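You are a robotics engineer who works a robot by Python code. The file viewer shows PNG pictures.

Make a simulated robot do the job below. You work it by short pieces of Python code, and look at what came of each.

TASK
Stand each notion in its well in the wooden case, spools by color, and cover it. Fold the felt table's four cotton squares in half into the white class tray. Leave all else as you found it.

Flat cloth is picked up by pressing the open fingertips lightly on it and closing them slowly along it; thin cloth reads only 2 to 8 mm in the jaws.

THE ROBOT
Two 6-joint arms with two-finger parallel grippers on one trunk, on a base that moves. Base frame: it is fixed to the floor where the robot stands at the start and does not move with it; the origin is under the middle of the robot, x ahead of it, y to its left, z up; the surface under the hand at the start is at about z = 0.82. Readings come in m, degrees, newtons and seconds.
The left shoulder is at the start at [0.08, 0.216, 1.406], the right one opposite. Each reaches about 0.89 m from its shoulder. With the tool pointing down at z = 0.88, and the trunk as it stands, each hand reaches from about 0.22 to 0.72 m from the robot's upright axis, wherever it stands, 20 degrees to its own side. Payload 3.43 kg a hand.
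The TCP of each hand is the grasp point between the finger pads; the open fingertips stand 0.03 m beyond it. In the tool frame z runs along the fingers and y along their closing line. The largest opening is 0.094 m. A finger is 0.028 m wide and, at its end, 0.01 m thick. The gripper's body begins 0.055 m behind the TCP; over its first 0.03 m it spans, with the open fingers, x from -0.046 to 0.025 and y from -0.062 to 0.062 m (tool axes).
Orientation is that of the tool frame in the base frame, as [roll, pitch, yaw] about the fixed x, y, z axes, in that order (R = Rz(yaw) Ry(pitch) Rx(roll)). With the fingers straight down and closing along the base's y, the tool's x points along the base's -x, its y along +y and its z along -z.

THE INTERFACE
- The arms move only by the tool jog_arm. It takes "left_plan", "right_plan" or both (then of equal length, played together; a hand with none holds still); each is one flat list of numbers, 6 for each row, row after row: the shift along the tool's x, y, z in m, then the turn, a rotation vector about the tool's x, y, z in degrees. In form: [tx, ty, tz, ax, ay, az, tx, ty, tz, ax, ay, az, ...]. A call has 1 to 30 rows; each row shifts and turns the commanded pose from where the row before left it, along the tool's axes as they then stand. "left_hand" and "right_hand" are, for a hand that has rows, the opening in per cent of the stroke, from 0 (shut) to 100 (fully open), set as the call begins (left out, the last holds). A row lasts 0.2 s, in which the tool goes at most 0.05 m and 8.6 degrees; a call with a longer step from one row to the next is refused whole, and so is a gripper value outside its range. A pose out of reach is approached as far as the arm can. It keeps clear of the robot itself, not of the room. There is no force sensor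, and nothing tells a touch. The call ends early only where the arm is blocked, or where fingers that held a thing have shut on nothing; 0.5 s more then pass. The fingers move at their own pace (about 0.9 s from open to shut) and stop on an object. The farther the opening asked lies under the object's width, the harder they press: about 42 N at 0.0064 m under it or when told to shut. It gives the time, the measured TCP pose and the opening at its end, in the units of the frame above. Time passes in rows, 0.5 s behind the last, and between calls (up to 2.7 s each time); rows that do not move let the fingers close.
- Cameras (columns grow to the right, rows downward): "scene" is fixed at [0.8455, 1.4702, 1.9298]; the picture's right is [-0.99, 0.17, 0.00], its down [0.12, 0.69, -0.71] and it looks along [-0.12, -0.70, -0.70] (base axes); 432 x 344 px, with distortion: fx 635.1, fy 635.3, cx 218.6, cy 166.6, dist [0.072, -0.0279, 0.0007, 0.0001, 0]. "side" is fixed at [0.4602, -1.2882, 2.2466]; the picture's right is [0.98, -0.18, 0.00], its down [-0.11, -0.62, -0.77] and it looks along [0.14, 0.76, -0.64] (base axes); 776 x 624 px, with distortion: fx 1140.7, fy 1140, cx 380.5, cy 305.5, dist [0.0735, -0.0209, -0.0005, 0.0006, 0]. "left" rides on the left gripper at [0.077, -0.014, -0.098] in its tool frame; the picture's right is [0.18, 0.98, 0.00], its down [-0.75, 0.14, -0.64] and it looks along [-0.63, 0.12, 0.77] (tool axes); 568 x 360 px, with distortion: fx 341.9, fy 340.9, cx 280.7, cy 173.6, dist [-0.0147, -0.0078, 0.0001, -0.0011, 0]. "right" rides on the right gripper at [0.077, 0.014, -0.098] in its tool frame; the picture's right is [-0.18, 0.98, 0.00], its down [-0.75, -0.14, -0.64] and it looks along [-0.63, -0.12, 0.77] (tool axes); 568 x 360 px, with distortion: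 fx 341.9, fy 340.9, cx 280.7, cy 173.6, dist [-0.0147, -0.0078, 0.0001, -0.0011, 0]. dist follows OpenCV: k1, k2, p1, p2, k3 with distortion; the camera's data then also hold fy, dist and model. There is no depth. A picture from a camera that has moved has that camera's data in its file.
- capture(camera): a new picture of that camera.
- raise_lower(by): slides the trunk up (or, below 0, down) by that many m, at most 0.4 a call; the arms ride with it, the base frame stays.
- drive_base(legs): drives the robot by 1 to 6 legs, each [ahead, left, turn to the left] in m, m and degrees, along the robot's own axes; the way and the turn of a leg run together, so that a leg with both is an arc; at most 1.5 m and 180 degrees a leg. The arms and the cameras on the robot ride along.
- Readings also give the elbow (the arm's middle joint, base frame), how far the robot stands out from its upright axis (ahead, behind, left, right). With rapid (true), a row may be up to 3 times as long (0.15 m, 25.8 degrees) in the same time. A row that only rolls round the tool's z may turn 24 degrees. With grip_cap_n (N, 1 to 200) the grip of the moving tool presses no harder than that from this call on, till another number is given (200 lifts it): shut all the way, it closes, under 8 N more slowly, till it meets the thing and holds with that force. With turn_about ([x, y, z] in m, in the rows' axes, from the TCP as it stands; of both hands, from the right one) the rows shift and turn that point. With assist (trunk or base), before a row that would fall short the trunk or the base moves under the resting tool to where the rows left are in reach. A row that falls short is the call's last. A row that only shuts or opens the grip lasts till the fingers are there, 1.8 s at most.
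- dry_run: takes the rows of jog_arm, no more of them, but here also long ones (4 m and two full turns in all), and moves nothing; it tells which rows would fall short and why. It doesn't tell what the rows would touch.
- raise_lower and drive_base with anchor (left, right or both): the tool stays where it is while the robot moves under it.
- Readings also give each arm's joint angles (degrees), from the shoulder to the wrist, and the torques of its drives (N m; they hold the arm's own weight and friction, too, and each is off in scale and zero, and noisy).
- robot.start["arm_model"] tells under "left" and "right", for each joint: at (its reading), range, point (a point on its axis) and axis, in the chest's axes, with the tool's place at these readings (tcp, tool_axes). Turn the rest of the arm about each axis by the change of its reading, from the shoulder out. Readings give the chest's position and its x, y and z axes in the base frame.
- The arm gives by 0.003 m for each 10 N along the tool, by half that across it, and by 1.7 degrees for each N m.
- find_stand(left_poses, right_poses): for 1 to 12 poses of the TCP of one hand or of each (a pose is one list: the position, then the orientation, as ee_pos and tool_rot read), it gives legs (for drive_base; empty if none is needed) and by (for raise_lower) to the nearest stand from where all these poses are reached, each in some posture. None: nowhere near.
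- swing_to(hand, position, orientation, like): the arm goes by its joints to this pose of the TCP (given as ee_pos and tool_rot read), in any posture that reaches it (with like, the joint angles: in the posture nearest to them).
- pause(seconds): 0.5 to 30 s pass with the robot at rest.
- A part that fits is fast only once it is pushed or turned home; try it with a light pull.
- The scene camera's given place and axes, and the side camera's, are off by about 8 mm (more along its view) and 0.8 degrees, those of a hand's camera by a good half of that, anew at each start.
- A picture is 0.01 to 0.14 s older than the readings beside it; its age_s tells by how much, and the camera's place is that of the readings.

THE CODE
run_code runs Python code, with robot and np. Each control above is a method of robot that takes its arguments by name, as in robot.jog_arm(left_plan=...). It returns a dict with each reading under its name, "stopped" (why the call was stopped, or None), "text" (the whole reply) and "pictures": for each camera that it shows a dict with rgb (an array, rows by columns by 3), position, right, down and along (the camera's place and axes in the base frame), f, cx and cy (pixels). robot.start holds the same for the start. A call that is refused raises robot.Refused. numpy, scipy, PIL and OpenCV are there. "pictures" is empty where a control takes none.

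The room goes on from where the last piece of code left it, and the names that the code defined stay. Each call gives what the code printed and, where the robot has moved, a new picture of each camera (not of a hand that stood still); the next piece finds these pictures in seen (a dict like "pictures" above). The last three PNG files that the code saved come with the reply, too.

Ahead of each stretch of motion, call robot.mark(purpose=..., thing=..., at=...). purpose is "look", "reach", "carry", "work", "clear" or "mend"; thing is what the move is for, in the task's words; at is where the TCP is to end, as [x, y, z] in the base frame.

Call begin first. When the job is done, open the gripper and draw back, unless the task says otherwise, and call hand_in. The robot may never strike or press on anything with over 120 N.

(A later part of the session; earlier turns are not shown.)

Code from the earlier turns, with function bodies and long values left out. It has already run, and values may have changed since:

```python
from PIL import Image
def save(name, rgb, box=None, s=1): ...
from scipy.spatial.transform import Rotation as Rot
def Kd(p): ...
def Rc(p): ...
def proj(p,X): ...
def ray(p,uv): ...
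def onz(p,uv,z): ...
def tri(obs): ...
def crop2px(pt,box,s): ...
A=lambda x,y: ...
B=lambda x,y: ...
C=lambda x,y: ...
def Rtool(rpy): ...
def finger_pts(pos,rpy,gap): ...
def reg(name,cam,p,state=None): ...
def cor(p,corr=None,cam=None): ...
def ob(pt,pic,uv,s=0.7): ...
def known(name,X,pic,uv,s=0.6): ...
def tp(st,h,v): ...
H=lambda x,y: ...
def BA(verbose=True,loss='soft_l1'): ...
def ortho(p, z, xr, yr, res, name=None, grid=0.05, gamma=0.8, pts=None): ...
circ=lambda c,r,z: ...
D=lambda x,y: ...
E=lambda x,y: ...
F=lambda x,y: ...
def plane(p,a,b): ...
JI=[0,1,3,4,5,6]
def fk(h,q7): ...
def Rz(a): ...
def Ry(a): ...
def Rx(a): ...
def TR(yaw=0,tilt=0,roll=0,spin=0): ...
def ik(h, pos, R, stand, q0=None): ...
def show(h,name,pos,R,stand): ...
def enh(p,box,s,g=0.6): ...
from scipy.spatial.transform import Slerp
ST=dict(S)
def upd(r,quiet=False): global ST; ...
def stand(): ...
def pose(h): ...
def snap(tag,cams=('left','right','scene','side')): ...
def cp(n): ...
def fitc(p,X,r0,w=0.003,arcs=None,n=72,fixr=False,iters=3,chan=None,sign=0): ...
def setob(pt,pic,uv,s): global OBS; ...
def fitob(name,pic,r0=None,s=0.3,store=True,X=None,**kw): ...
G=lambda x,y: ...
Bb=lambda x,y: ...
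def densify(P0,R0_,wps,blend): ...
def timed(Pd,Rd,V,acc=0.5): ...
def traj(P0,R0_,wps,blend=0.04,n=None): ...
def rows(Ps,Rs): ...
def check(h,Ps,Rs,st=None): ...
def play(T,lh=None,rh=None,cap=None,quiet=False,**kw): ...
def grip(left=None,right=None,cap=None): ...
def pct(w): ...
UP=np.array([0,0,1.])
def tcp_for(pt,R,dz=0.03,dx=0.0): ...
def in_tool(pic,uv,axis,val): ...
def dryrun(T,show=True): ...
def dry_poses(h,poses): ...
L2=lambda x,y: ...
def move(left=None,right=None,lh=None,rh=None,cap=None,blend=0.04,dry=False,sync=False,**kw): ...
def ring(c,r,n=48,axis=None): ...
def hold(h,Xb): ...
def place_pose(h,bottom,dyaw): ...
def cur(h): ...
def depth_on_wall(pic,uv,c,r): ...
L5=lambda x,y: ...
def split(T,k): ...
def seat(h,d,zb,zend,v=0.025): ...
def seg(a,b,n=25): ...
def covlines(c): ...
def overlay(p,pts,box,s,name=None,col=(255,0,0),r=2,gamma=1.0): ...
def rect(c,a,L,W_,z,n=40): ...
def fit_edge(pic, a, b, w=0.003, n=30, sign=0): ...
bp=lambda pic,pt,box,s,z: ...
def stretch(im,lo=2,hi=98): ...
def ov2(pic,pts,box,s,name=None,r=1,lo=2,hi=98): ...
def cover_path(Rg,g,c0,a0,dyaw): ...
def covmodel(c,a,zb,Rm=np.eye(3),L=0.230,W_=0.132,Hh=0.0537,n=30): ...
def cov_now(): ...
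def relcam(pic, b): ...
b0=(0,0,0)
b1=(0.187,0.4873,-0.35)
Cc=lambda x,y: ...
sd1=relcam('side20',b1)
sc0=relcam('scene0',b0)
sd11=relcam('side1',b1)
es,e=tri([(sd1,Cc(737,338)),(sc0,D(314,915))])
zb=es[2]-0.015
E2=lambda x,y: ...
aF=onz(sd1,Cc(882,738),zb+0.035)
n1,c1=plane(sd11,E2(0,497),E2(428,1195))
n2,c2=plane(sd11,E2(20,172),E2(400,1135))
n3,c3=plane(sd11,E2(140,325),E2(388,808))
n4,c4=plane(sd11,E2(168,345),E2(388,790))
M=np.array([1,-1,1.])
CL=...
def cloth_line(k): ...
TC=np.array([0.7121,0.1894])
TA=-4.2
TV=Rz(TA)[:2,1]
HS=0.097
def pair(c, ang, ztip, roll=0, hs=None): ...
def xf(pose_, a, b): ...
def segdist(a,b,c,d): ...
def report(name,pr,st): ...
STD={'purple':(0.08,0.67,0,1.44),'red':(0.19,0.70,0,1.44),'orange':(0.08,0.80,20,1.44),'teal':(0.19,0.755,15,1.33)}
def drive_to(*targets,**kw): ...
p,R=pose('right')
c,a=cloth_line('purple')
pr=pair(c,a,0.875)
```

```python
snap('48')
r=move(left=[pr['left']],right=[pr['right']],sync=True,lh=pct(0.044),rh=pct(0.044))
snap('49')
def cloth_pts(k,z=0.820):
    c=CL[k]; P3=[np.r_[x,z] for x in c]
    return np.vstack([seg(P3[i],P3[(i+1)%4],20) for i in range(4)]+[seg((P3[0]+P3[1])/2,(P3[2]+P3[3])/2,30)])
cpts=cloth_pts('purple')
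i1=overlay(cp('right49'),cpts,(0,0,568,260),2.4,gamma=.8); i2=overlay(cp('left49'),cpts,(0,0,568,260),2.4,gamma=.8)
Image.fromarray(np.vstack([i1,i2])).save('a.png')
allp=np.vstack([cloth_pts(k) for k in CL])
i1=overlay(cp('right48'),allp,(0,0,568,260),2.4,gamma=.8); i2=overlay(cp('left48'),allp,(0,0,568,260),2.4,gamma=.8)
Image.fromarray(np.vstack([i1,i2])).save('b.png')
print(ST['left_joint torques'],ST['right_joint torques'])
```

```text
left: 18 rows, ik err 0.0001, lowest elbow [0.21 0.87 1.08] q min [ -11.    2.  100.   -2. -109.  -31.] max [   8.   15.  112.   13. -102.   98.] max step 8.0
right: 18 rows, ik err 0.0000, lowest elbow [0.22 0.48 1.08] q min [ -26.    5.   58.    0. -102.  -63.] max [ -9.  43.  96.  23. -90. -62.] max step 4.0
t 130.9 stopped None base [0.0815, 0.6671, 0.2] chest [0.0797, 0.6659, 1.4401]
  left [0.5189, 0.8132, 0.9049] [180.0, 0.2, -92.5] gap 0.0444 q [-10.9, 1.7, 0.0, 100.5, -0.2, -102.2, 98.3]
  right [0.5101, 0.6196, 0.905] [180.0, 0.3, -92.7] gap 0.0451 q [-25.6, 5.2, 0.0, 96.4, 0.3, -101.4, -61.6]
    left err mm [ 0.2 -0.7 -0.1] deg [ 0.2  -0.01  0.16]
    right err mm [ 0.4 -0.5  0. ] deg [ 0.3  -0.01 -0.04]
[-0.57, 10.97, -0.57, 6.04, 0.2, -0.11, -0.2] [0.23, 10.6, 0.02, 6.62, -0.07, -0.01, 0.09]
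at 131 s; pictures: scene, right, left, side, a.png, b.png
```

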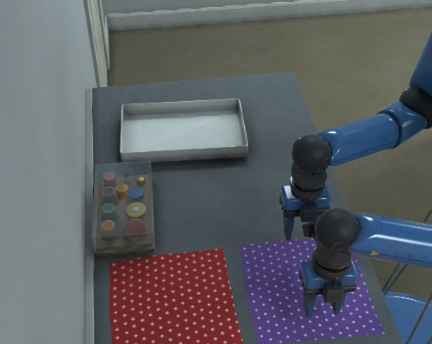

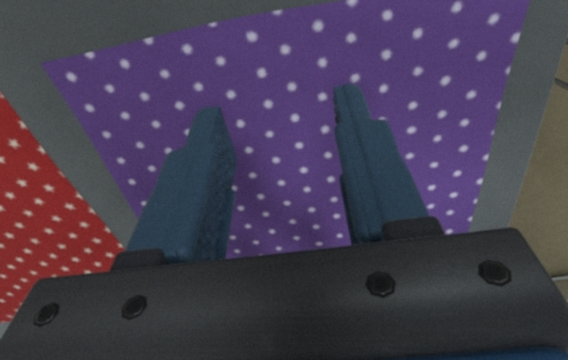

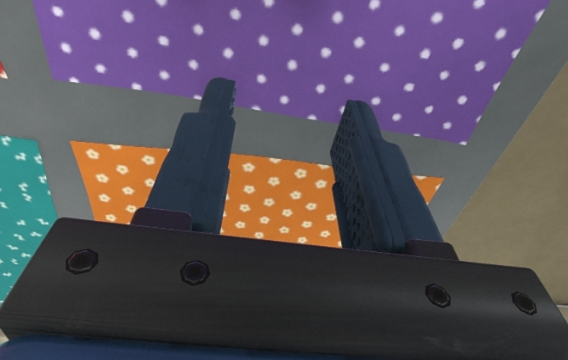

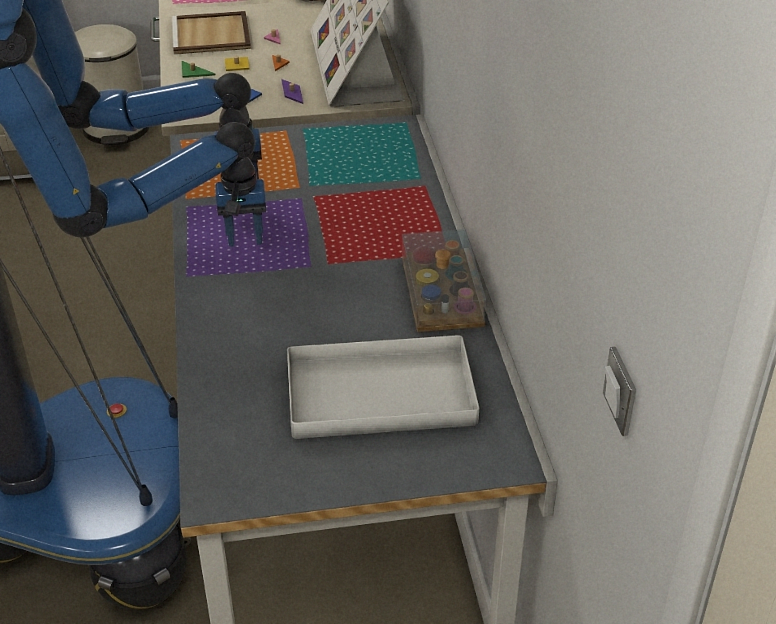

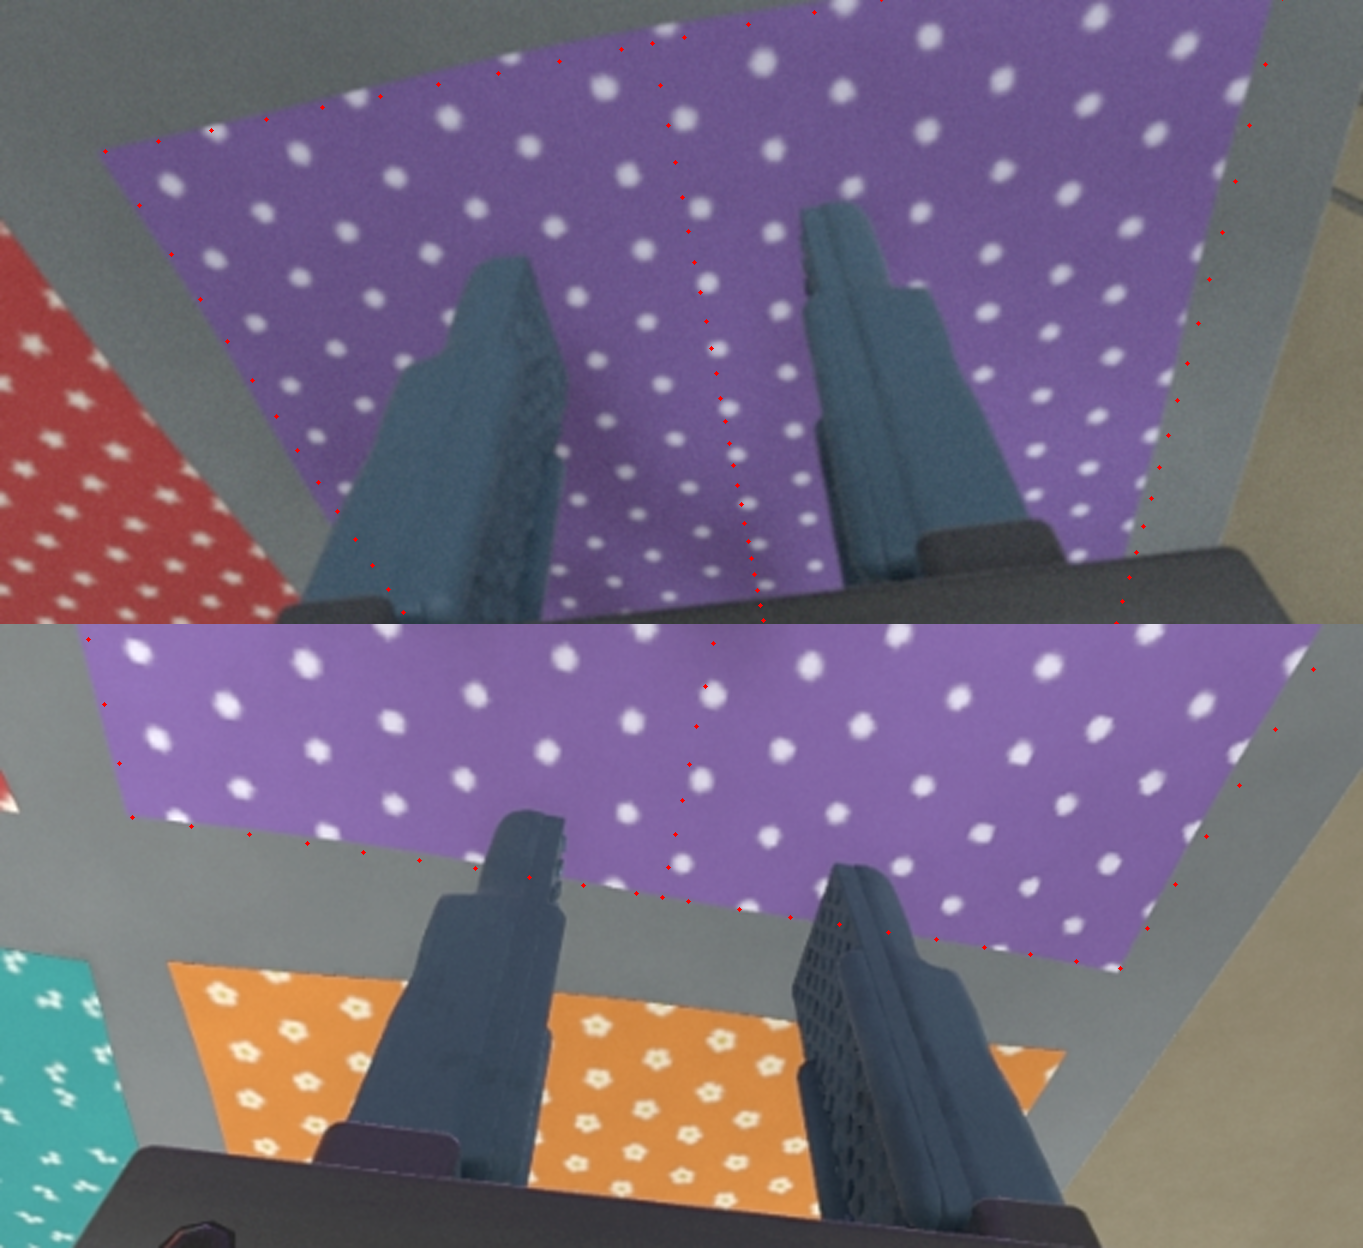

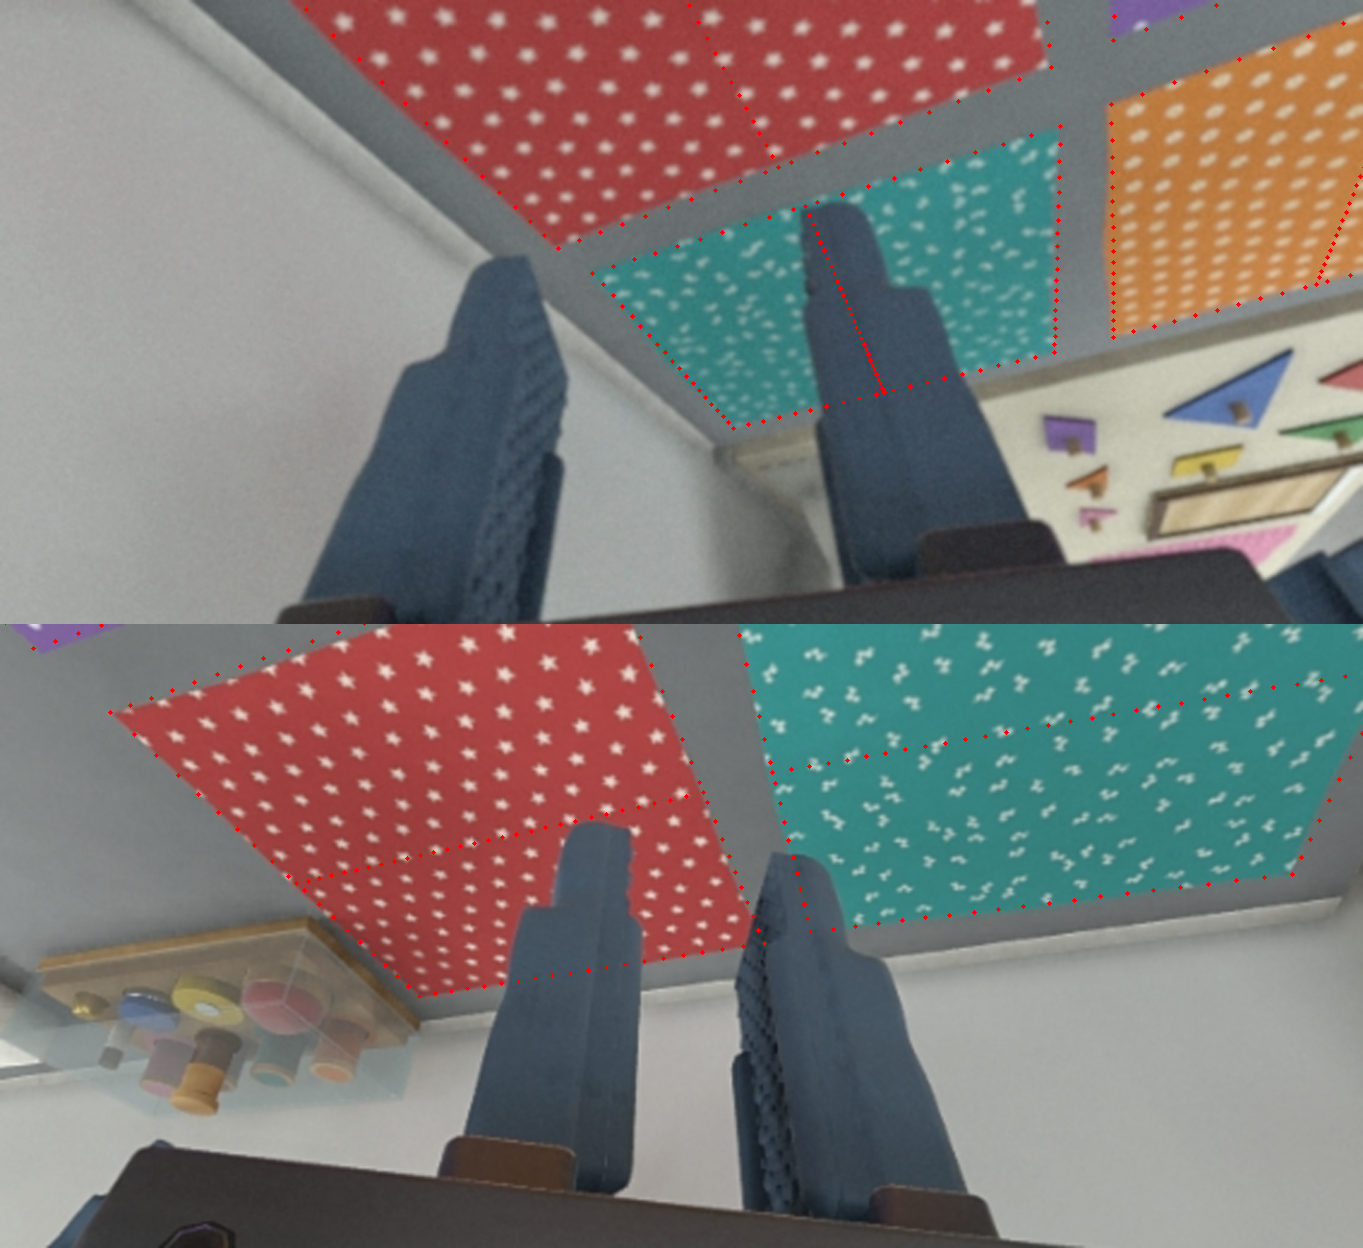

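```python
def zforce(h,t0):
    q=np.array(ST[h+'_joint angles']); t,R,pts,axs=fk(h,q); dt=(np.array(ST[h+'_joint torques'])-t0)
    J=np.array([np.cross(axs[i],t-pts[i])[2] for i in (1,3)]); return float(-(J@dt[[1,3]])/(J@J)),dt[[1,3,5]].round(2)
T0={h:np.array(ST[h+'_joint torques']) for h in('left','right')}
c=c+np.array([0.001,0]); pa=pair(c,a,0.826); pb=pair(c,a,0.8180)
robot.mark(purpose='reach',thing='purple cotton square',at=[float(x) for x in pb['right'][0]])
r=move(left=[(*pa['left'],0.08),(*pb['left'],0.015)],right=[(*pa['right'],0.08),(*pb['right'],0.015)],sync=True,blend=0.002)
for h in T0: print(h,zforce(h,T0[h]))
snap('50',('left','right'))
i1=overlay(cp('right50'),None,(130,20,430,200),4,gamma=.8); i2=overlay(cp('left50'),None,(130,20,430,200),4,gamma=.8)
Image.fromarray(np.vstack([i1,i2])).save('a.png')
```

```text
left: 7 rows, ik err 0.0000, lowest elbow [0.21 0.87 1.08] q min [ -11.    2.   90.   -0. -102.   98.] max [-11.   2. 100.   0. -92.  98.] max step 3.0
right: 7 rows, ik err 0.0000, lowest elbow [0.22 0.48 1.08] q min [ -26.    5.   86.    0. -101.  -62.] max [-26.   6.  96.   0. -91. -62.] max step 3.0
t 132.8 stopped None base [0.0815, 0.6671, 0.2] chest [0.0782, 0.6658, 1.4403]
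  left [0.52, 0.8133, 0.8506] [180.0, 0.2, -92.6] gap 0.0444 q [-10.8, 1.9, 0.0, 90.4, -0.1, -92.4, 98.2]
  right [0.5106, 0.62, 0.851] [-179.9, -0.1, -92.7] gap 0.0426 q [-25.8, 5.6, 0.0, 86.1, -0.1, -91.7, -61.5]
    left err mm [ 0.3 -0.6  2.6] deg [ 0.2  -0.01  0.06]
    right err mm [-0.1 -0.1  3. ] deg [-0.1  -0.1  -0.04]
left (4.302051389974596, array([-1.85, -1.06,  0.08]))
right (6.510666955908076, array([-2.36, -2.3 ,  0.59]))
at 133 s; pictures: scene, right, left, side, a.png
```

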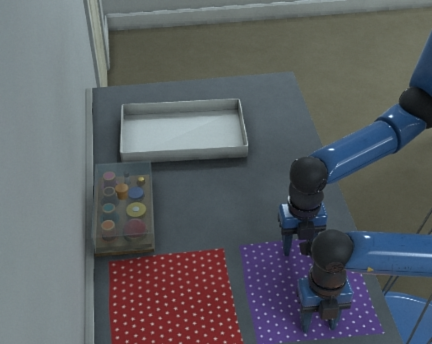

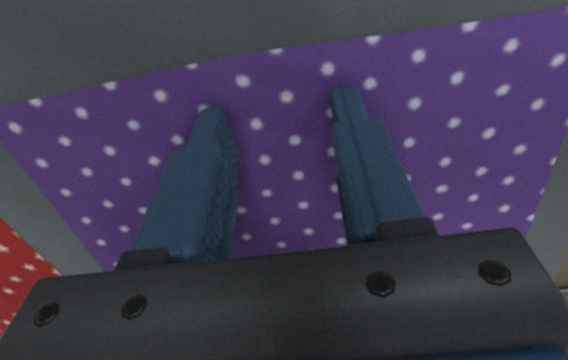

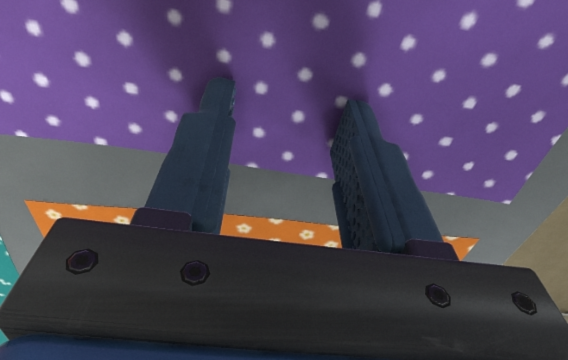

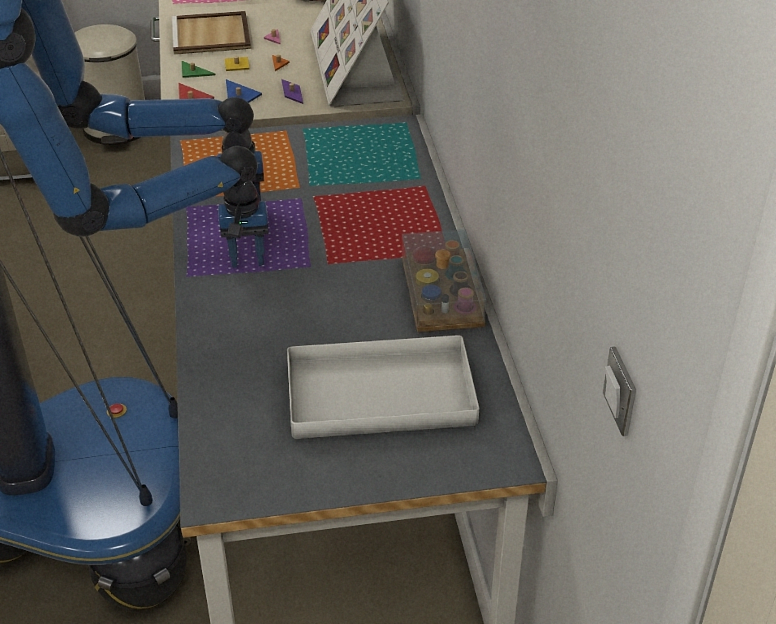

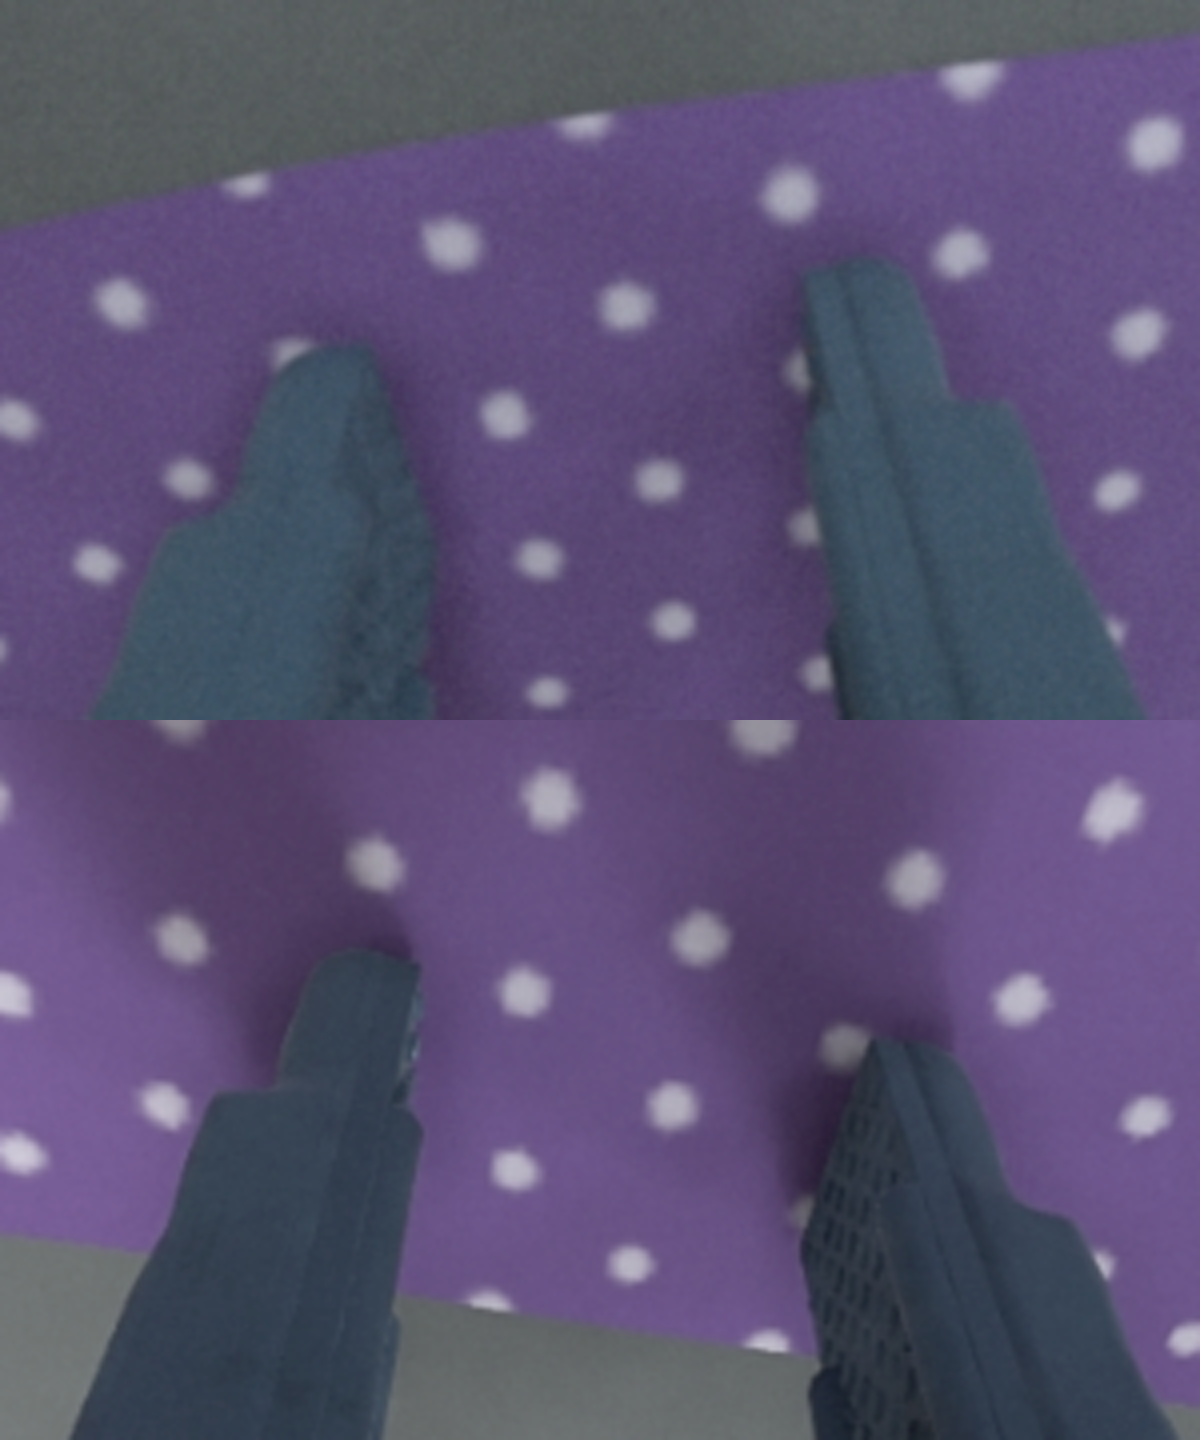

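```python
robot.mark(purpose='work',thing='purple cotton square',at=[float(x) for x in pb['right'][0]])
r=upd(robot.jog_arm(left_plan=[0.]*6*8,right_plan=[0.]*6*8,left_hand=0,right_hand=0,grip_cap_n=25))
print(r['text'])
snap('51')
i1=overlay(cp('right51'),None,(0,0,568,250),2.4,gamma=.8); i2=overlay(cp('left51'),None,(0,0,568,250),2.4,gamma=.8)
Image.fromarray(np.vstack([i1,i2])).save('a.png')
```

```text
t 136.4 stopped None base [0.0815, 0.6671, 0.2] chest [0.0776, 0.6659, 1.4402]
  left [0.5194, 0.8131, 0.8509] [179.8, -0.2, -92.7] gap 0.0018 q [-10.7, 2.0, 0.0, 90.3, 0.2, -92.6, 98.0]
  right [0.5106, 0.6202, 0.851] [-179.8, 0.0, -92.6] gap 0.0018 q [-25.7, 5.6, 0.0, 86.1, 0.0, -91.6, -61.6]
time_s: 136.4
left_ee_pos: [0.5194, 0.8131, 0.8509]
left_tool_rot: [179.8, -0.2, -92.7]
left_finger_gap: 0.0018
left_joint angles: [-10.7, 2.0, 0.0, 90.3, 0.2, -92.6, 98.0]
left_joint torques: [0.44, 9.97, -0.59, 4.33, 0.04, 0.34, -0.3]
left_elbow: [0.208, 0.872, 1.079]
right_ee_pos: [0.5106, 0.6202, 0.851]
right_tool_rot: [-179.8, 0.0, -92.6]
right_finger_gap: 0.0018
right_joint angles: [-25.7, 5.6, 0.0, 86.1, 0.0, -91.6, -61.6]
right_joint torques: [0.13, 7.96, -0.17, 4.59, -0.35, -0.03, 0.13]
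right_elbow: [0.224, 0.482, 1.083]
left joints allow a turn about the tool's z of: [270.0, -70.0]
right joints allow a turn about the tool's z of: [230.0, -110.0]
trunk travel left (down, up): [-0.772, 0.068]
robot x, y, heading: [0.0815, 0.6671, 0.2]
stands out: [0.49, 0.37, 0.36, 0.36]
chest position: [0.0776, 0.6659, 1.4402]
chest axes: [[1.0, 0.0008, 0.0013], [-0.0008, 1.0, 0.0], [-0.0013, 0.0, 1.0]]
at 136 s; pictures: scene, right, left, side, a.png
```

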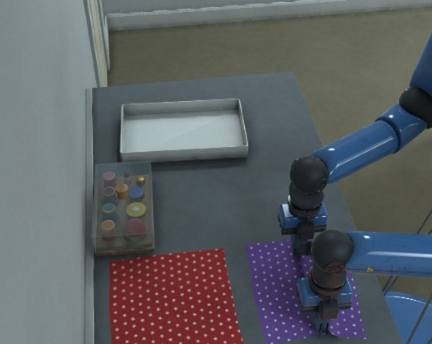

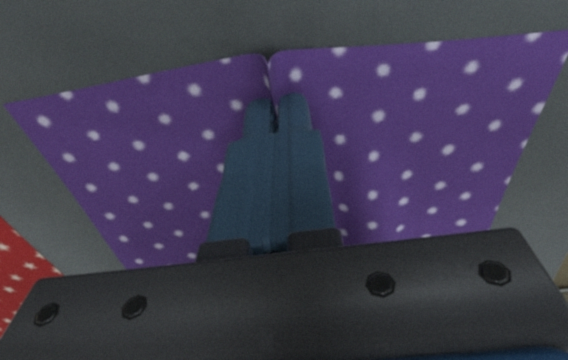

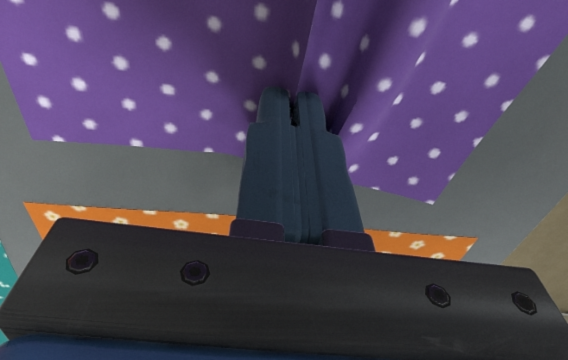

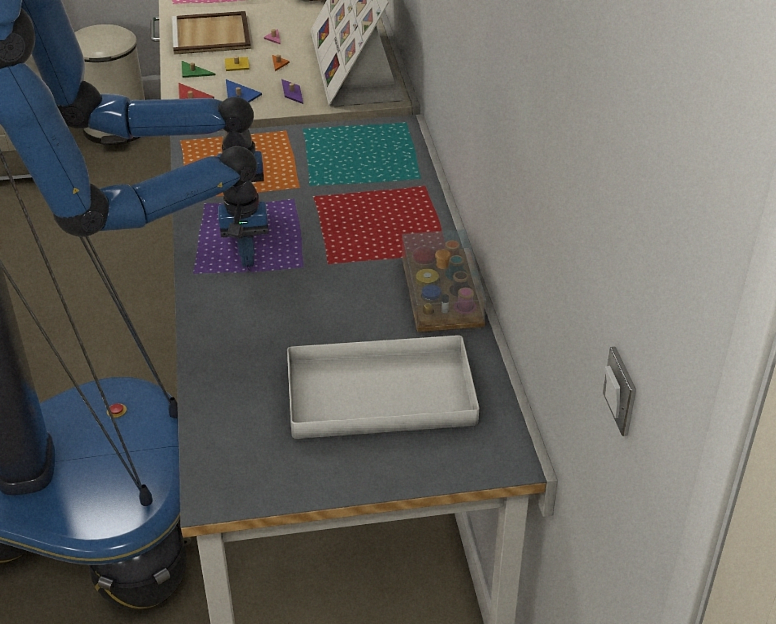

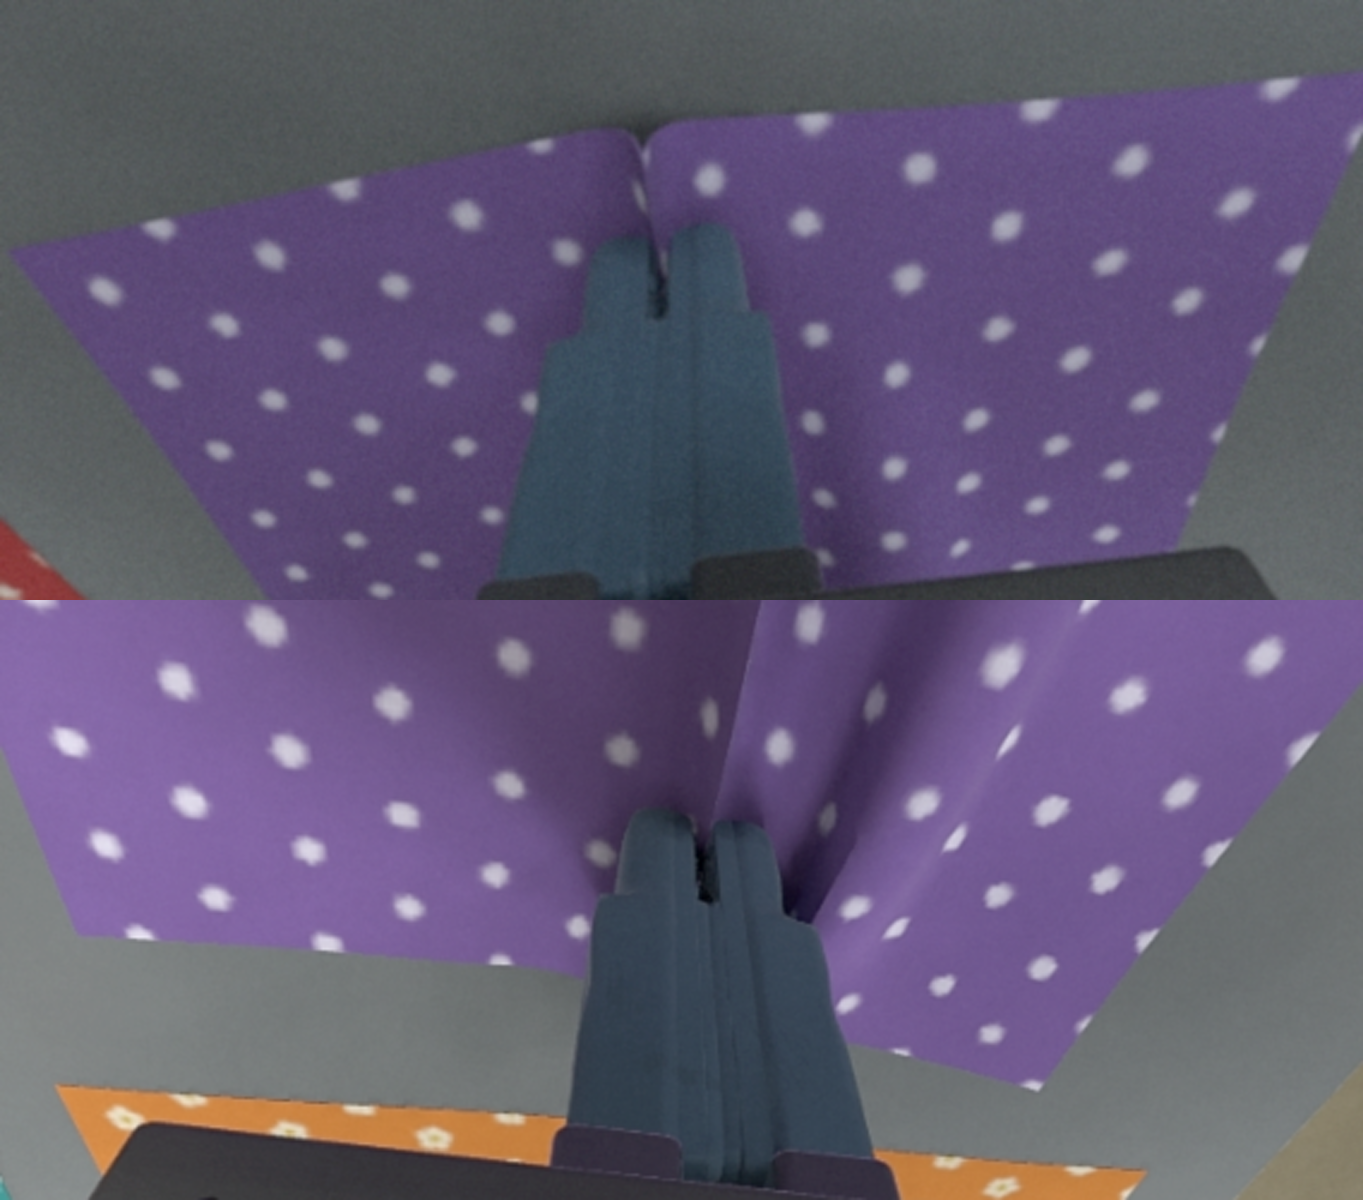

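```python
q=lambda pic,x,y,z=0.8203: onz(cp(pic),crop2px((x,y),(0,0),2.4),z)
print('left far',q('left51',78,335),'near',q('left51',1040,490)); print('before',q('left49',131,816-624),q('left49',1120,971-624))
print('right far',q('right51',10,250),'before',q('right49',102,152))
ortho(cp('side51'),0.8205,(0.36,0.68),(0.56,0.88),0.0004,'a.png')
i1=overlay(cp('right51'),None,(220,30,330,140),6,gamma=.7); i2=overlay(cp('left51'),None,(240,30,350,140),6,gamma=.7)
Image.fromarray(np.hstack([i1,i2])).save('b.png')
ortho(cp('left51'),0.8205,(0.38,0.66),(0.74,0.87),0.0003,'c.png',grid=0.02)
```

```text
left far [0.6313 0.8385 0.8203] near [0.4335 0.8556 0.8203]
before [0.6472 0.8384 0.8203] [0.3929 0.8498 0.8203]
right far [0.6212 0.584  0.8203] before [0.636  0.5841 0.8203]
at 136 s; pictures: a.png, b.png, c.png
```

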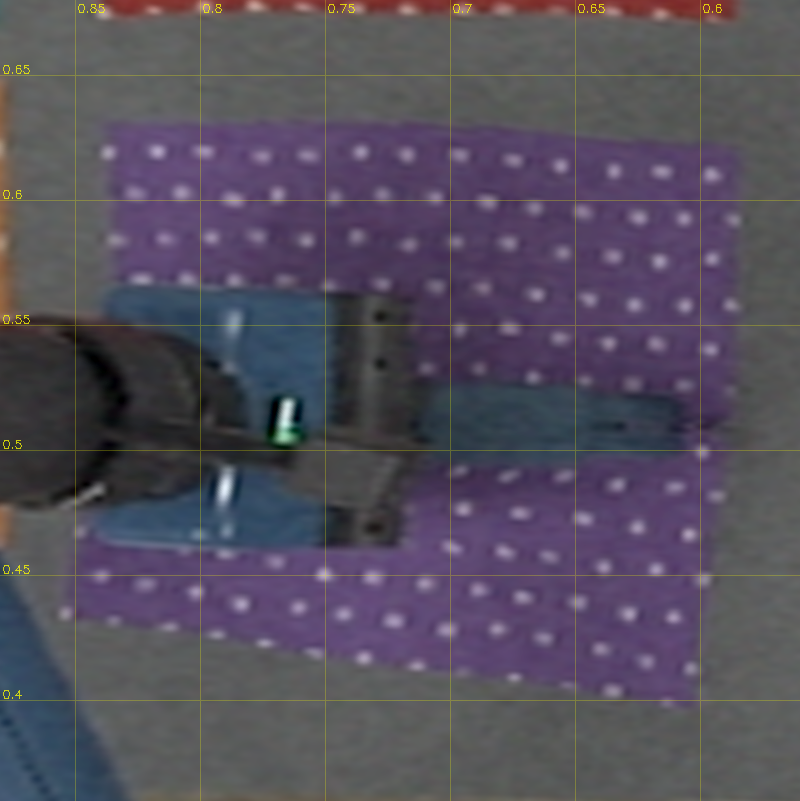

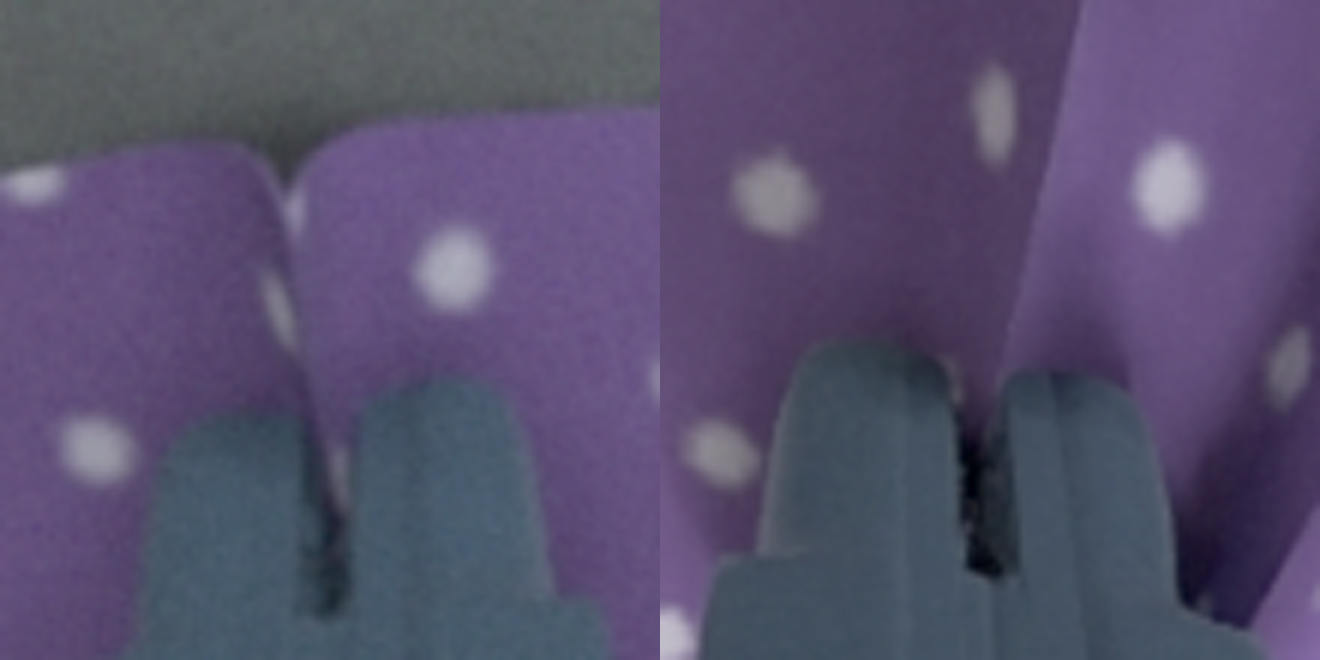

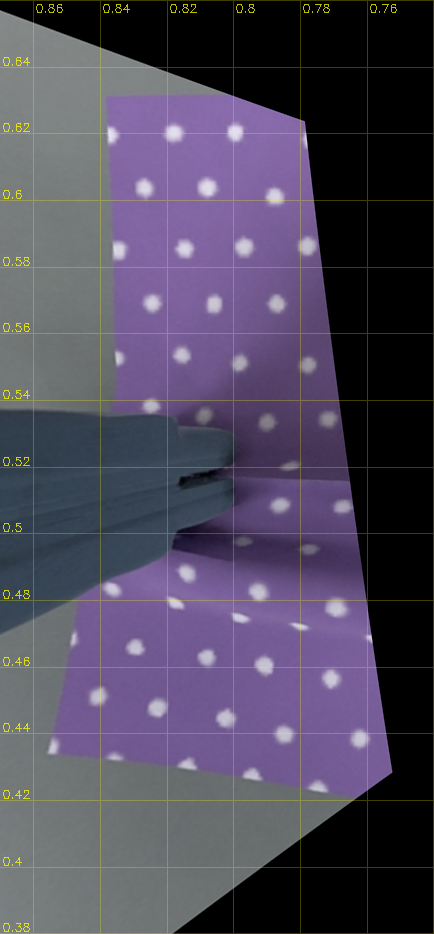

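```python
def pair_traj(w0,wps,blend=0.03,start=None):
    # w=(c,ang,ztip,roll[,speed[,hs]]); the two hands move as one
    P0=np.r_[w0[0][:2],w0[2]]; hs0=w0[5] if len(w0)>5 else HS
    W_=[(np.r_[w[0][:2],w[2]],TR(w[1],0,w[3]),w[4] if len(w)>4 else 0.16) for w in wps]
    Pd,Rd,V=densify(P0,TR(w0[1],0,w0[3]),W_,blend); Tt=timed(Pd,Rd,V,acc=0.25)
    n=max(1,int(np.ceil(Tt[-1]/0.2))); tt=np.linspace(0,Tt[-1],n+1)
    Ps=np.stack([np.interp(tt,Tt,Pd[:,k]) for k in range(3)],1); Rs=Slerp(Tt,Rd)(np.clip(tt,0,Tt[-1])).as_matrix()
    hs1=wps[-1][5] if len(wps[-1])>5 else hs0; hs=np.linspace(hs0,hs1,n+1); T={}
    for h,sg in(('left',1),('right',-1)):
        Ph=np.array([tcp_for(p_-sg*h_*R_[:,0],R_) for p_,R_,h_ in zip(Ps,Rs,hs)])
        p0,R0h=(start or {}).get(h) or pose(h)
        k=np.linspace(1,0,n+1); dr=Rot.from_matrix(R0h@Rs[0].T).as_rotvec()
        T[h]=(Ph+k[:,None]*(p0-Ph[0]),np.array([Rot.from_rotvec(dr*kk).as_matrix()@R_ for kk,R_ in zip(k,Rs)]))
    return T
def pair_now():
    pl,Rl=pose('left'); pr_,Rr=pose('right'); tl=pl+0.03*Rl[:,2]; tr=pr_+0.03*Rr[:,2]; d=tl-tr
    ang_=np.degrees(np.arctan2(d[1],d[0])); zz=Rz(ang_).T@(Rl[:,2]+Rr[:,2])/2
    return ((tl+tr)[:2]/2,ang_,(tl[2]+tr[2])/2,np.degrees(np.arctan2(zz[1],-zz[2])),0,np.linalg.norm(d)/2)
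def run_pair(T,dry=False,**kw):
    for h in T: check(h,*T[h])
    d=dryrun(T,False)['text']
    if dry: print(d); return
    assert 'fall short' not in d,d
    r=play(T,**kw)
    for l in r['text'].split('\n'):
        if 'reach' in l or 'block' in l: print('!!',l)
    print('pair',pair_now()); return r
def pressed_start(zcmd): return {h:(np.r_[pose(h)[0][:2],zcmd],pose(h)[1]) for h in('left','right')}
w0=pair_now(); w0=(w0[0],w0[1],0.818,0,0,w0[5]); print(w0)
robot.mark(purpose='work',thing='purple cotton square',at=[float(x) for x in pair(w0[0],w0[1],0.945)['right'][0]])
T=pair_traj(w0,[(w0[0],w0[1],0.84,0,0.04),(w0[0]+np.array([0.012,0]),w0[1],0.945,0,0.08,w0[5]-0.0005)],start=pressed_start(0.848),blend=0.01)
r=run_pair(T)
snap('52')
i1=overlay(cp('side52'),None,(170,130,330,290),5,gamma=.7); i2=overlay(cp('scene52'),None,(250,184,410,344),5,gamma=.7)
Image.fromarray(np.hstack([i1,i2])).save('a.png')
```

```text
(array([0.515 , 0.7166]), np.float64(87.45023162032881), 0.818, 0, 0, np.float64(0.09649809060786262))
left: 11 rows, ik err 0.0001, lowest elbow [0.21 0.87 1.08] q min [ -11.    2.   90.    0. -114.   98.] max [-11.   6. 108.   0. -92.  98.] max step 3.0
right: 11 rows, ik err 0.0001, lowest elbow [0.22 0.48 1.08] q min [ -26.    6.   85.   -0. -113.  -62.] max [-25.  10. 104.   0. -91. -62.] max step 3.0
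t 139.1 stopped None base [0.0815, 0.6671, 0.2] chest [0.0796, 0.6659, 1.4401]
  left [0.5312, 0.8125, 0.9748] [-179.7, 0.0, -92.8] gap 0.0018 q [-10.6, 5.6, 0.0, 108.6, 0.0, -114.0, 97.7]
  right [0.5226, 0.6205, 0.9747] [180.0, -0.1, -92.6] gap 0.0018 q [-25.1, 9.2, 0.0, 104.0, -0.1, -113.3, -62.3]
    left err mm [-0.1 -0.  -0.2] deg [-0.01 -0.3  -0.25]
    right err mm [-0.1 -0.2 -0.3] deg [-0.1   0.   -0.05]
pair (array([0.527 , 0.7165]), np.float64(87.38851632157811), np.float64(0.9447502284625893), np.float64(-0.15000932371682846), 0, np.float64(0.09612215635069644))
at 139 s; pictures: scene, right, left, side, a.png
```

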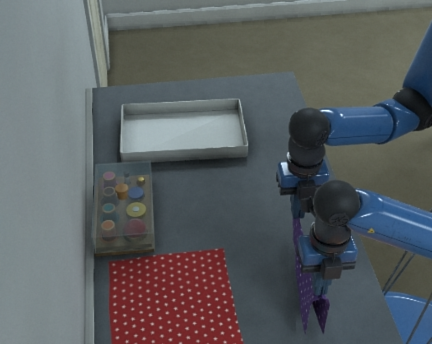

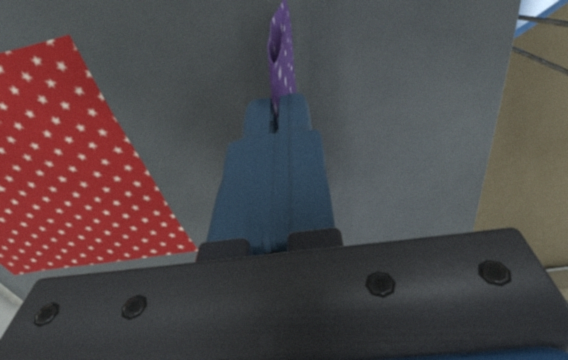

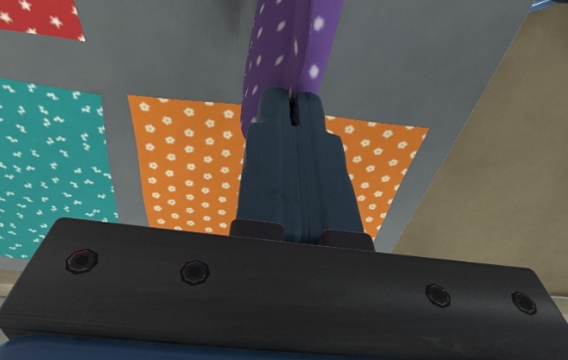

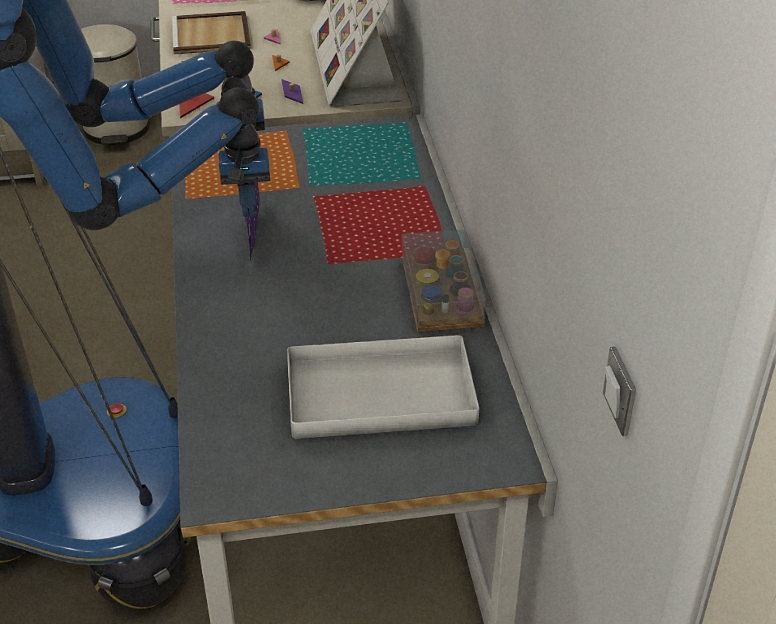

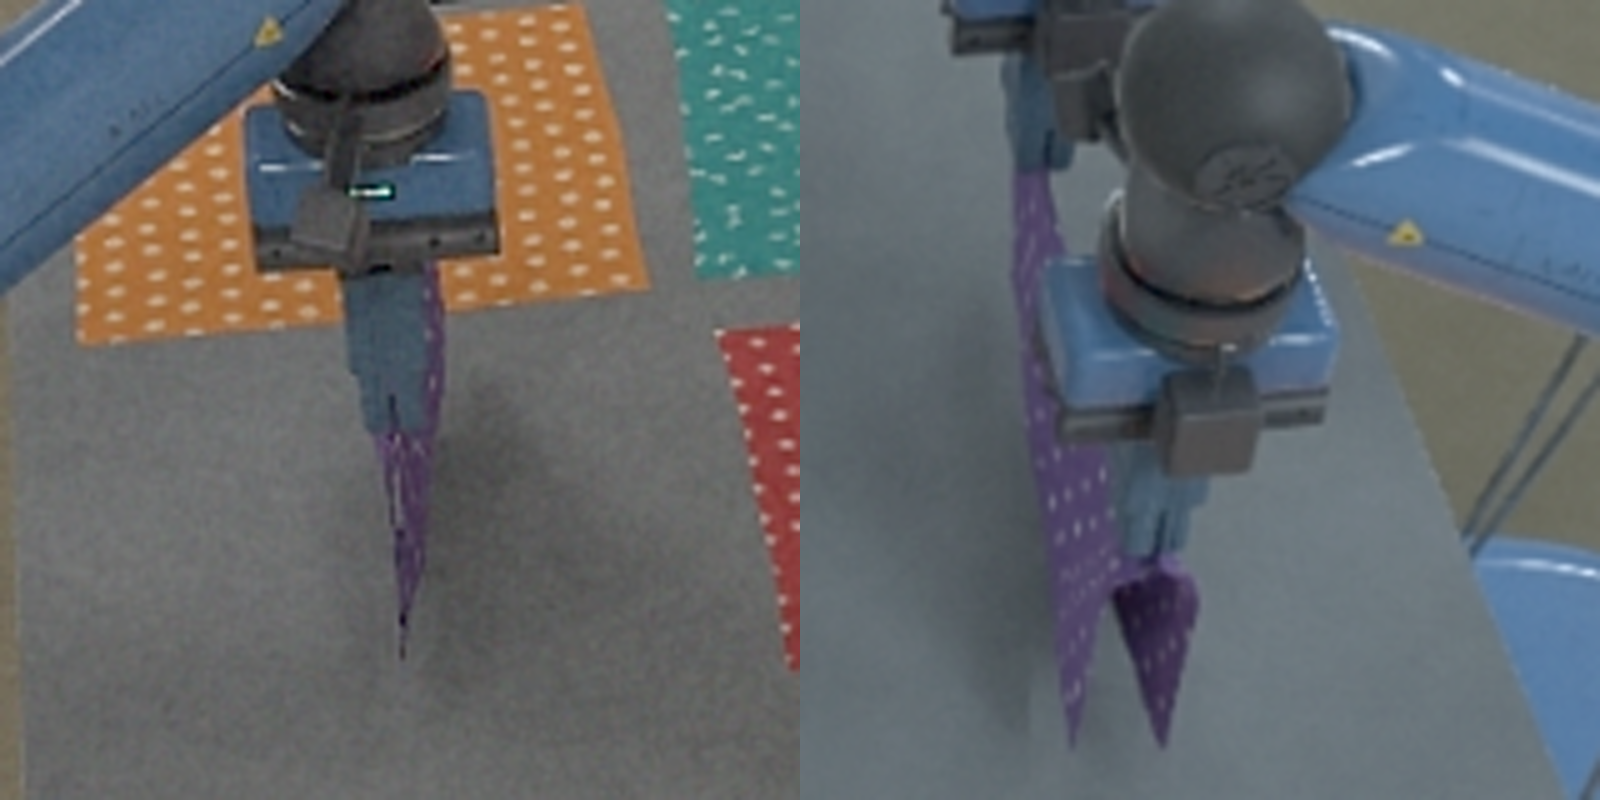

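```python
i1=overlay(cp('right52'),None,(220,0,340,150),5.5,gamma=.7); i2=overlay(cp('left52'),None,(225,0,365,150),5.5,gamma=.7)
Image.fromarray(np.hstack([i1,i2])).save('a.png')
def on_plane(p,uv,p0,n):
    v=ray(p,uv)[0]; o=p['position']; return o+v*((np.array(p0)-o)@n)/(v@n)
w=pair_now(); u=Rz(w[1])[:,0]; e_l=np.r_[w[0],0]+0.1275*u; e_r=np.r_[w[0],0]-0.1275*u
for pt in ((1072,748),(1162,748),(1112,592),(1197,595),(1155,562)): print('scene',on_plane(cp('scene52'),crop2px((pt[0]-800,pt[1]),(250,184),5),e_l,u))
print('side',on_plane(cp('side52'),crop2px((403,660),(170,130),5),e_r,u), e_l,e_r)
```

```text
scene [0.5578 0.8427 0.8484]
scene [0.5216 0.8443 0.8419]
scene [0.5529 0.8429 0.9511]
scene [0.5203 0.8444 0.944 ]
scene [0.5388 0.8436 0.9675]
side [0.5149 0.5894 0.8446] [0.5328 0.8438 0.    ] [0.5212 0.5891 0.    ]
at 139 s; pictures: a.png
```

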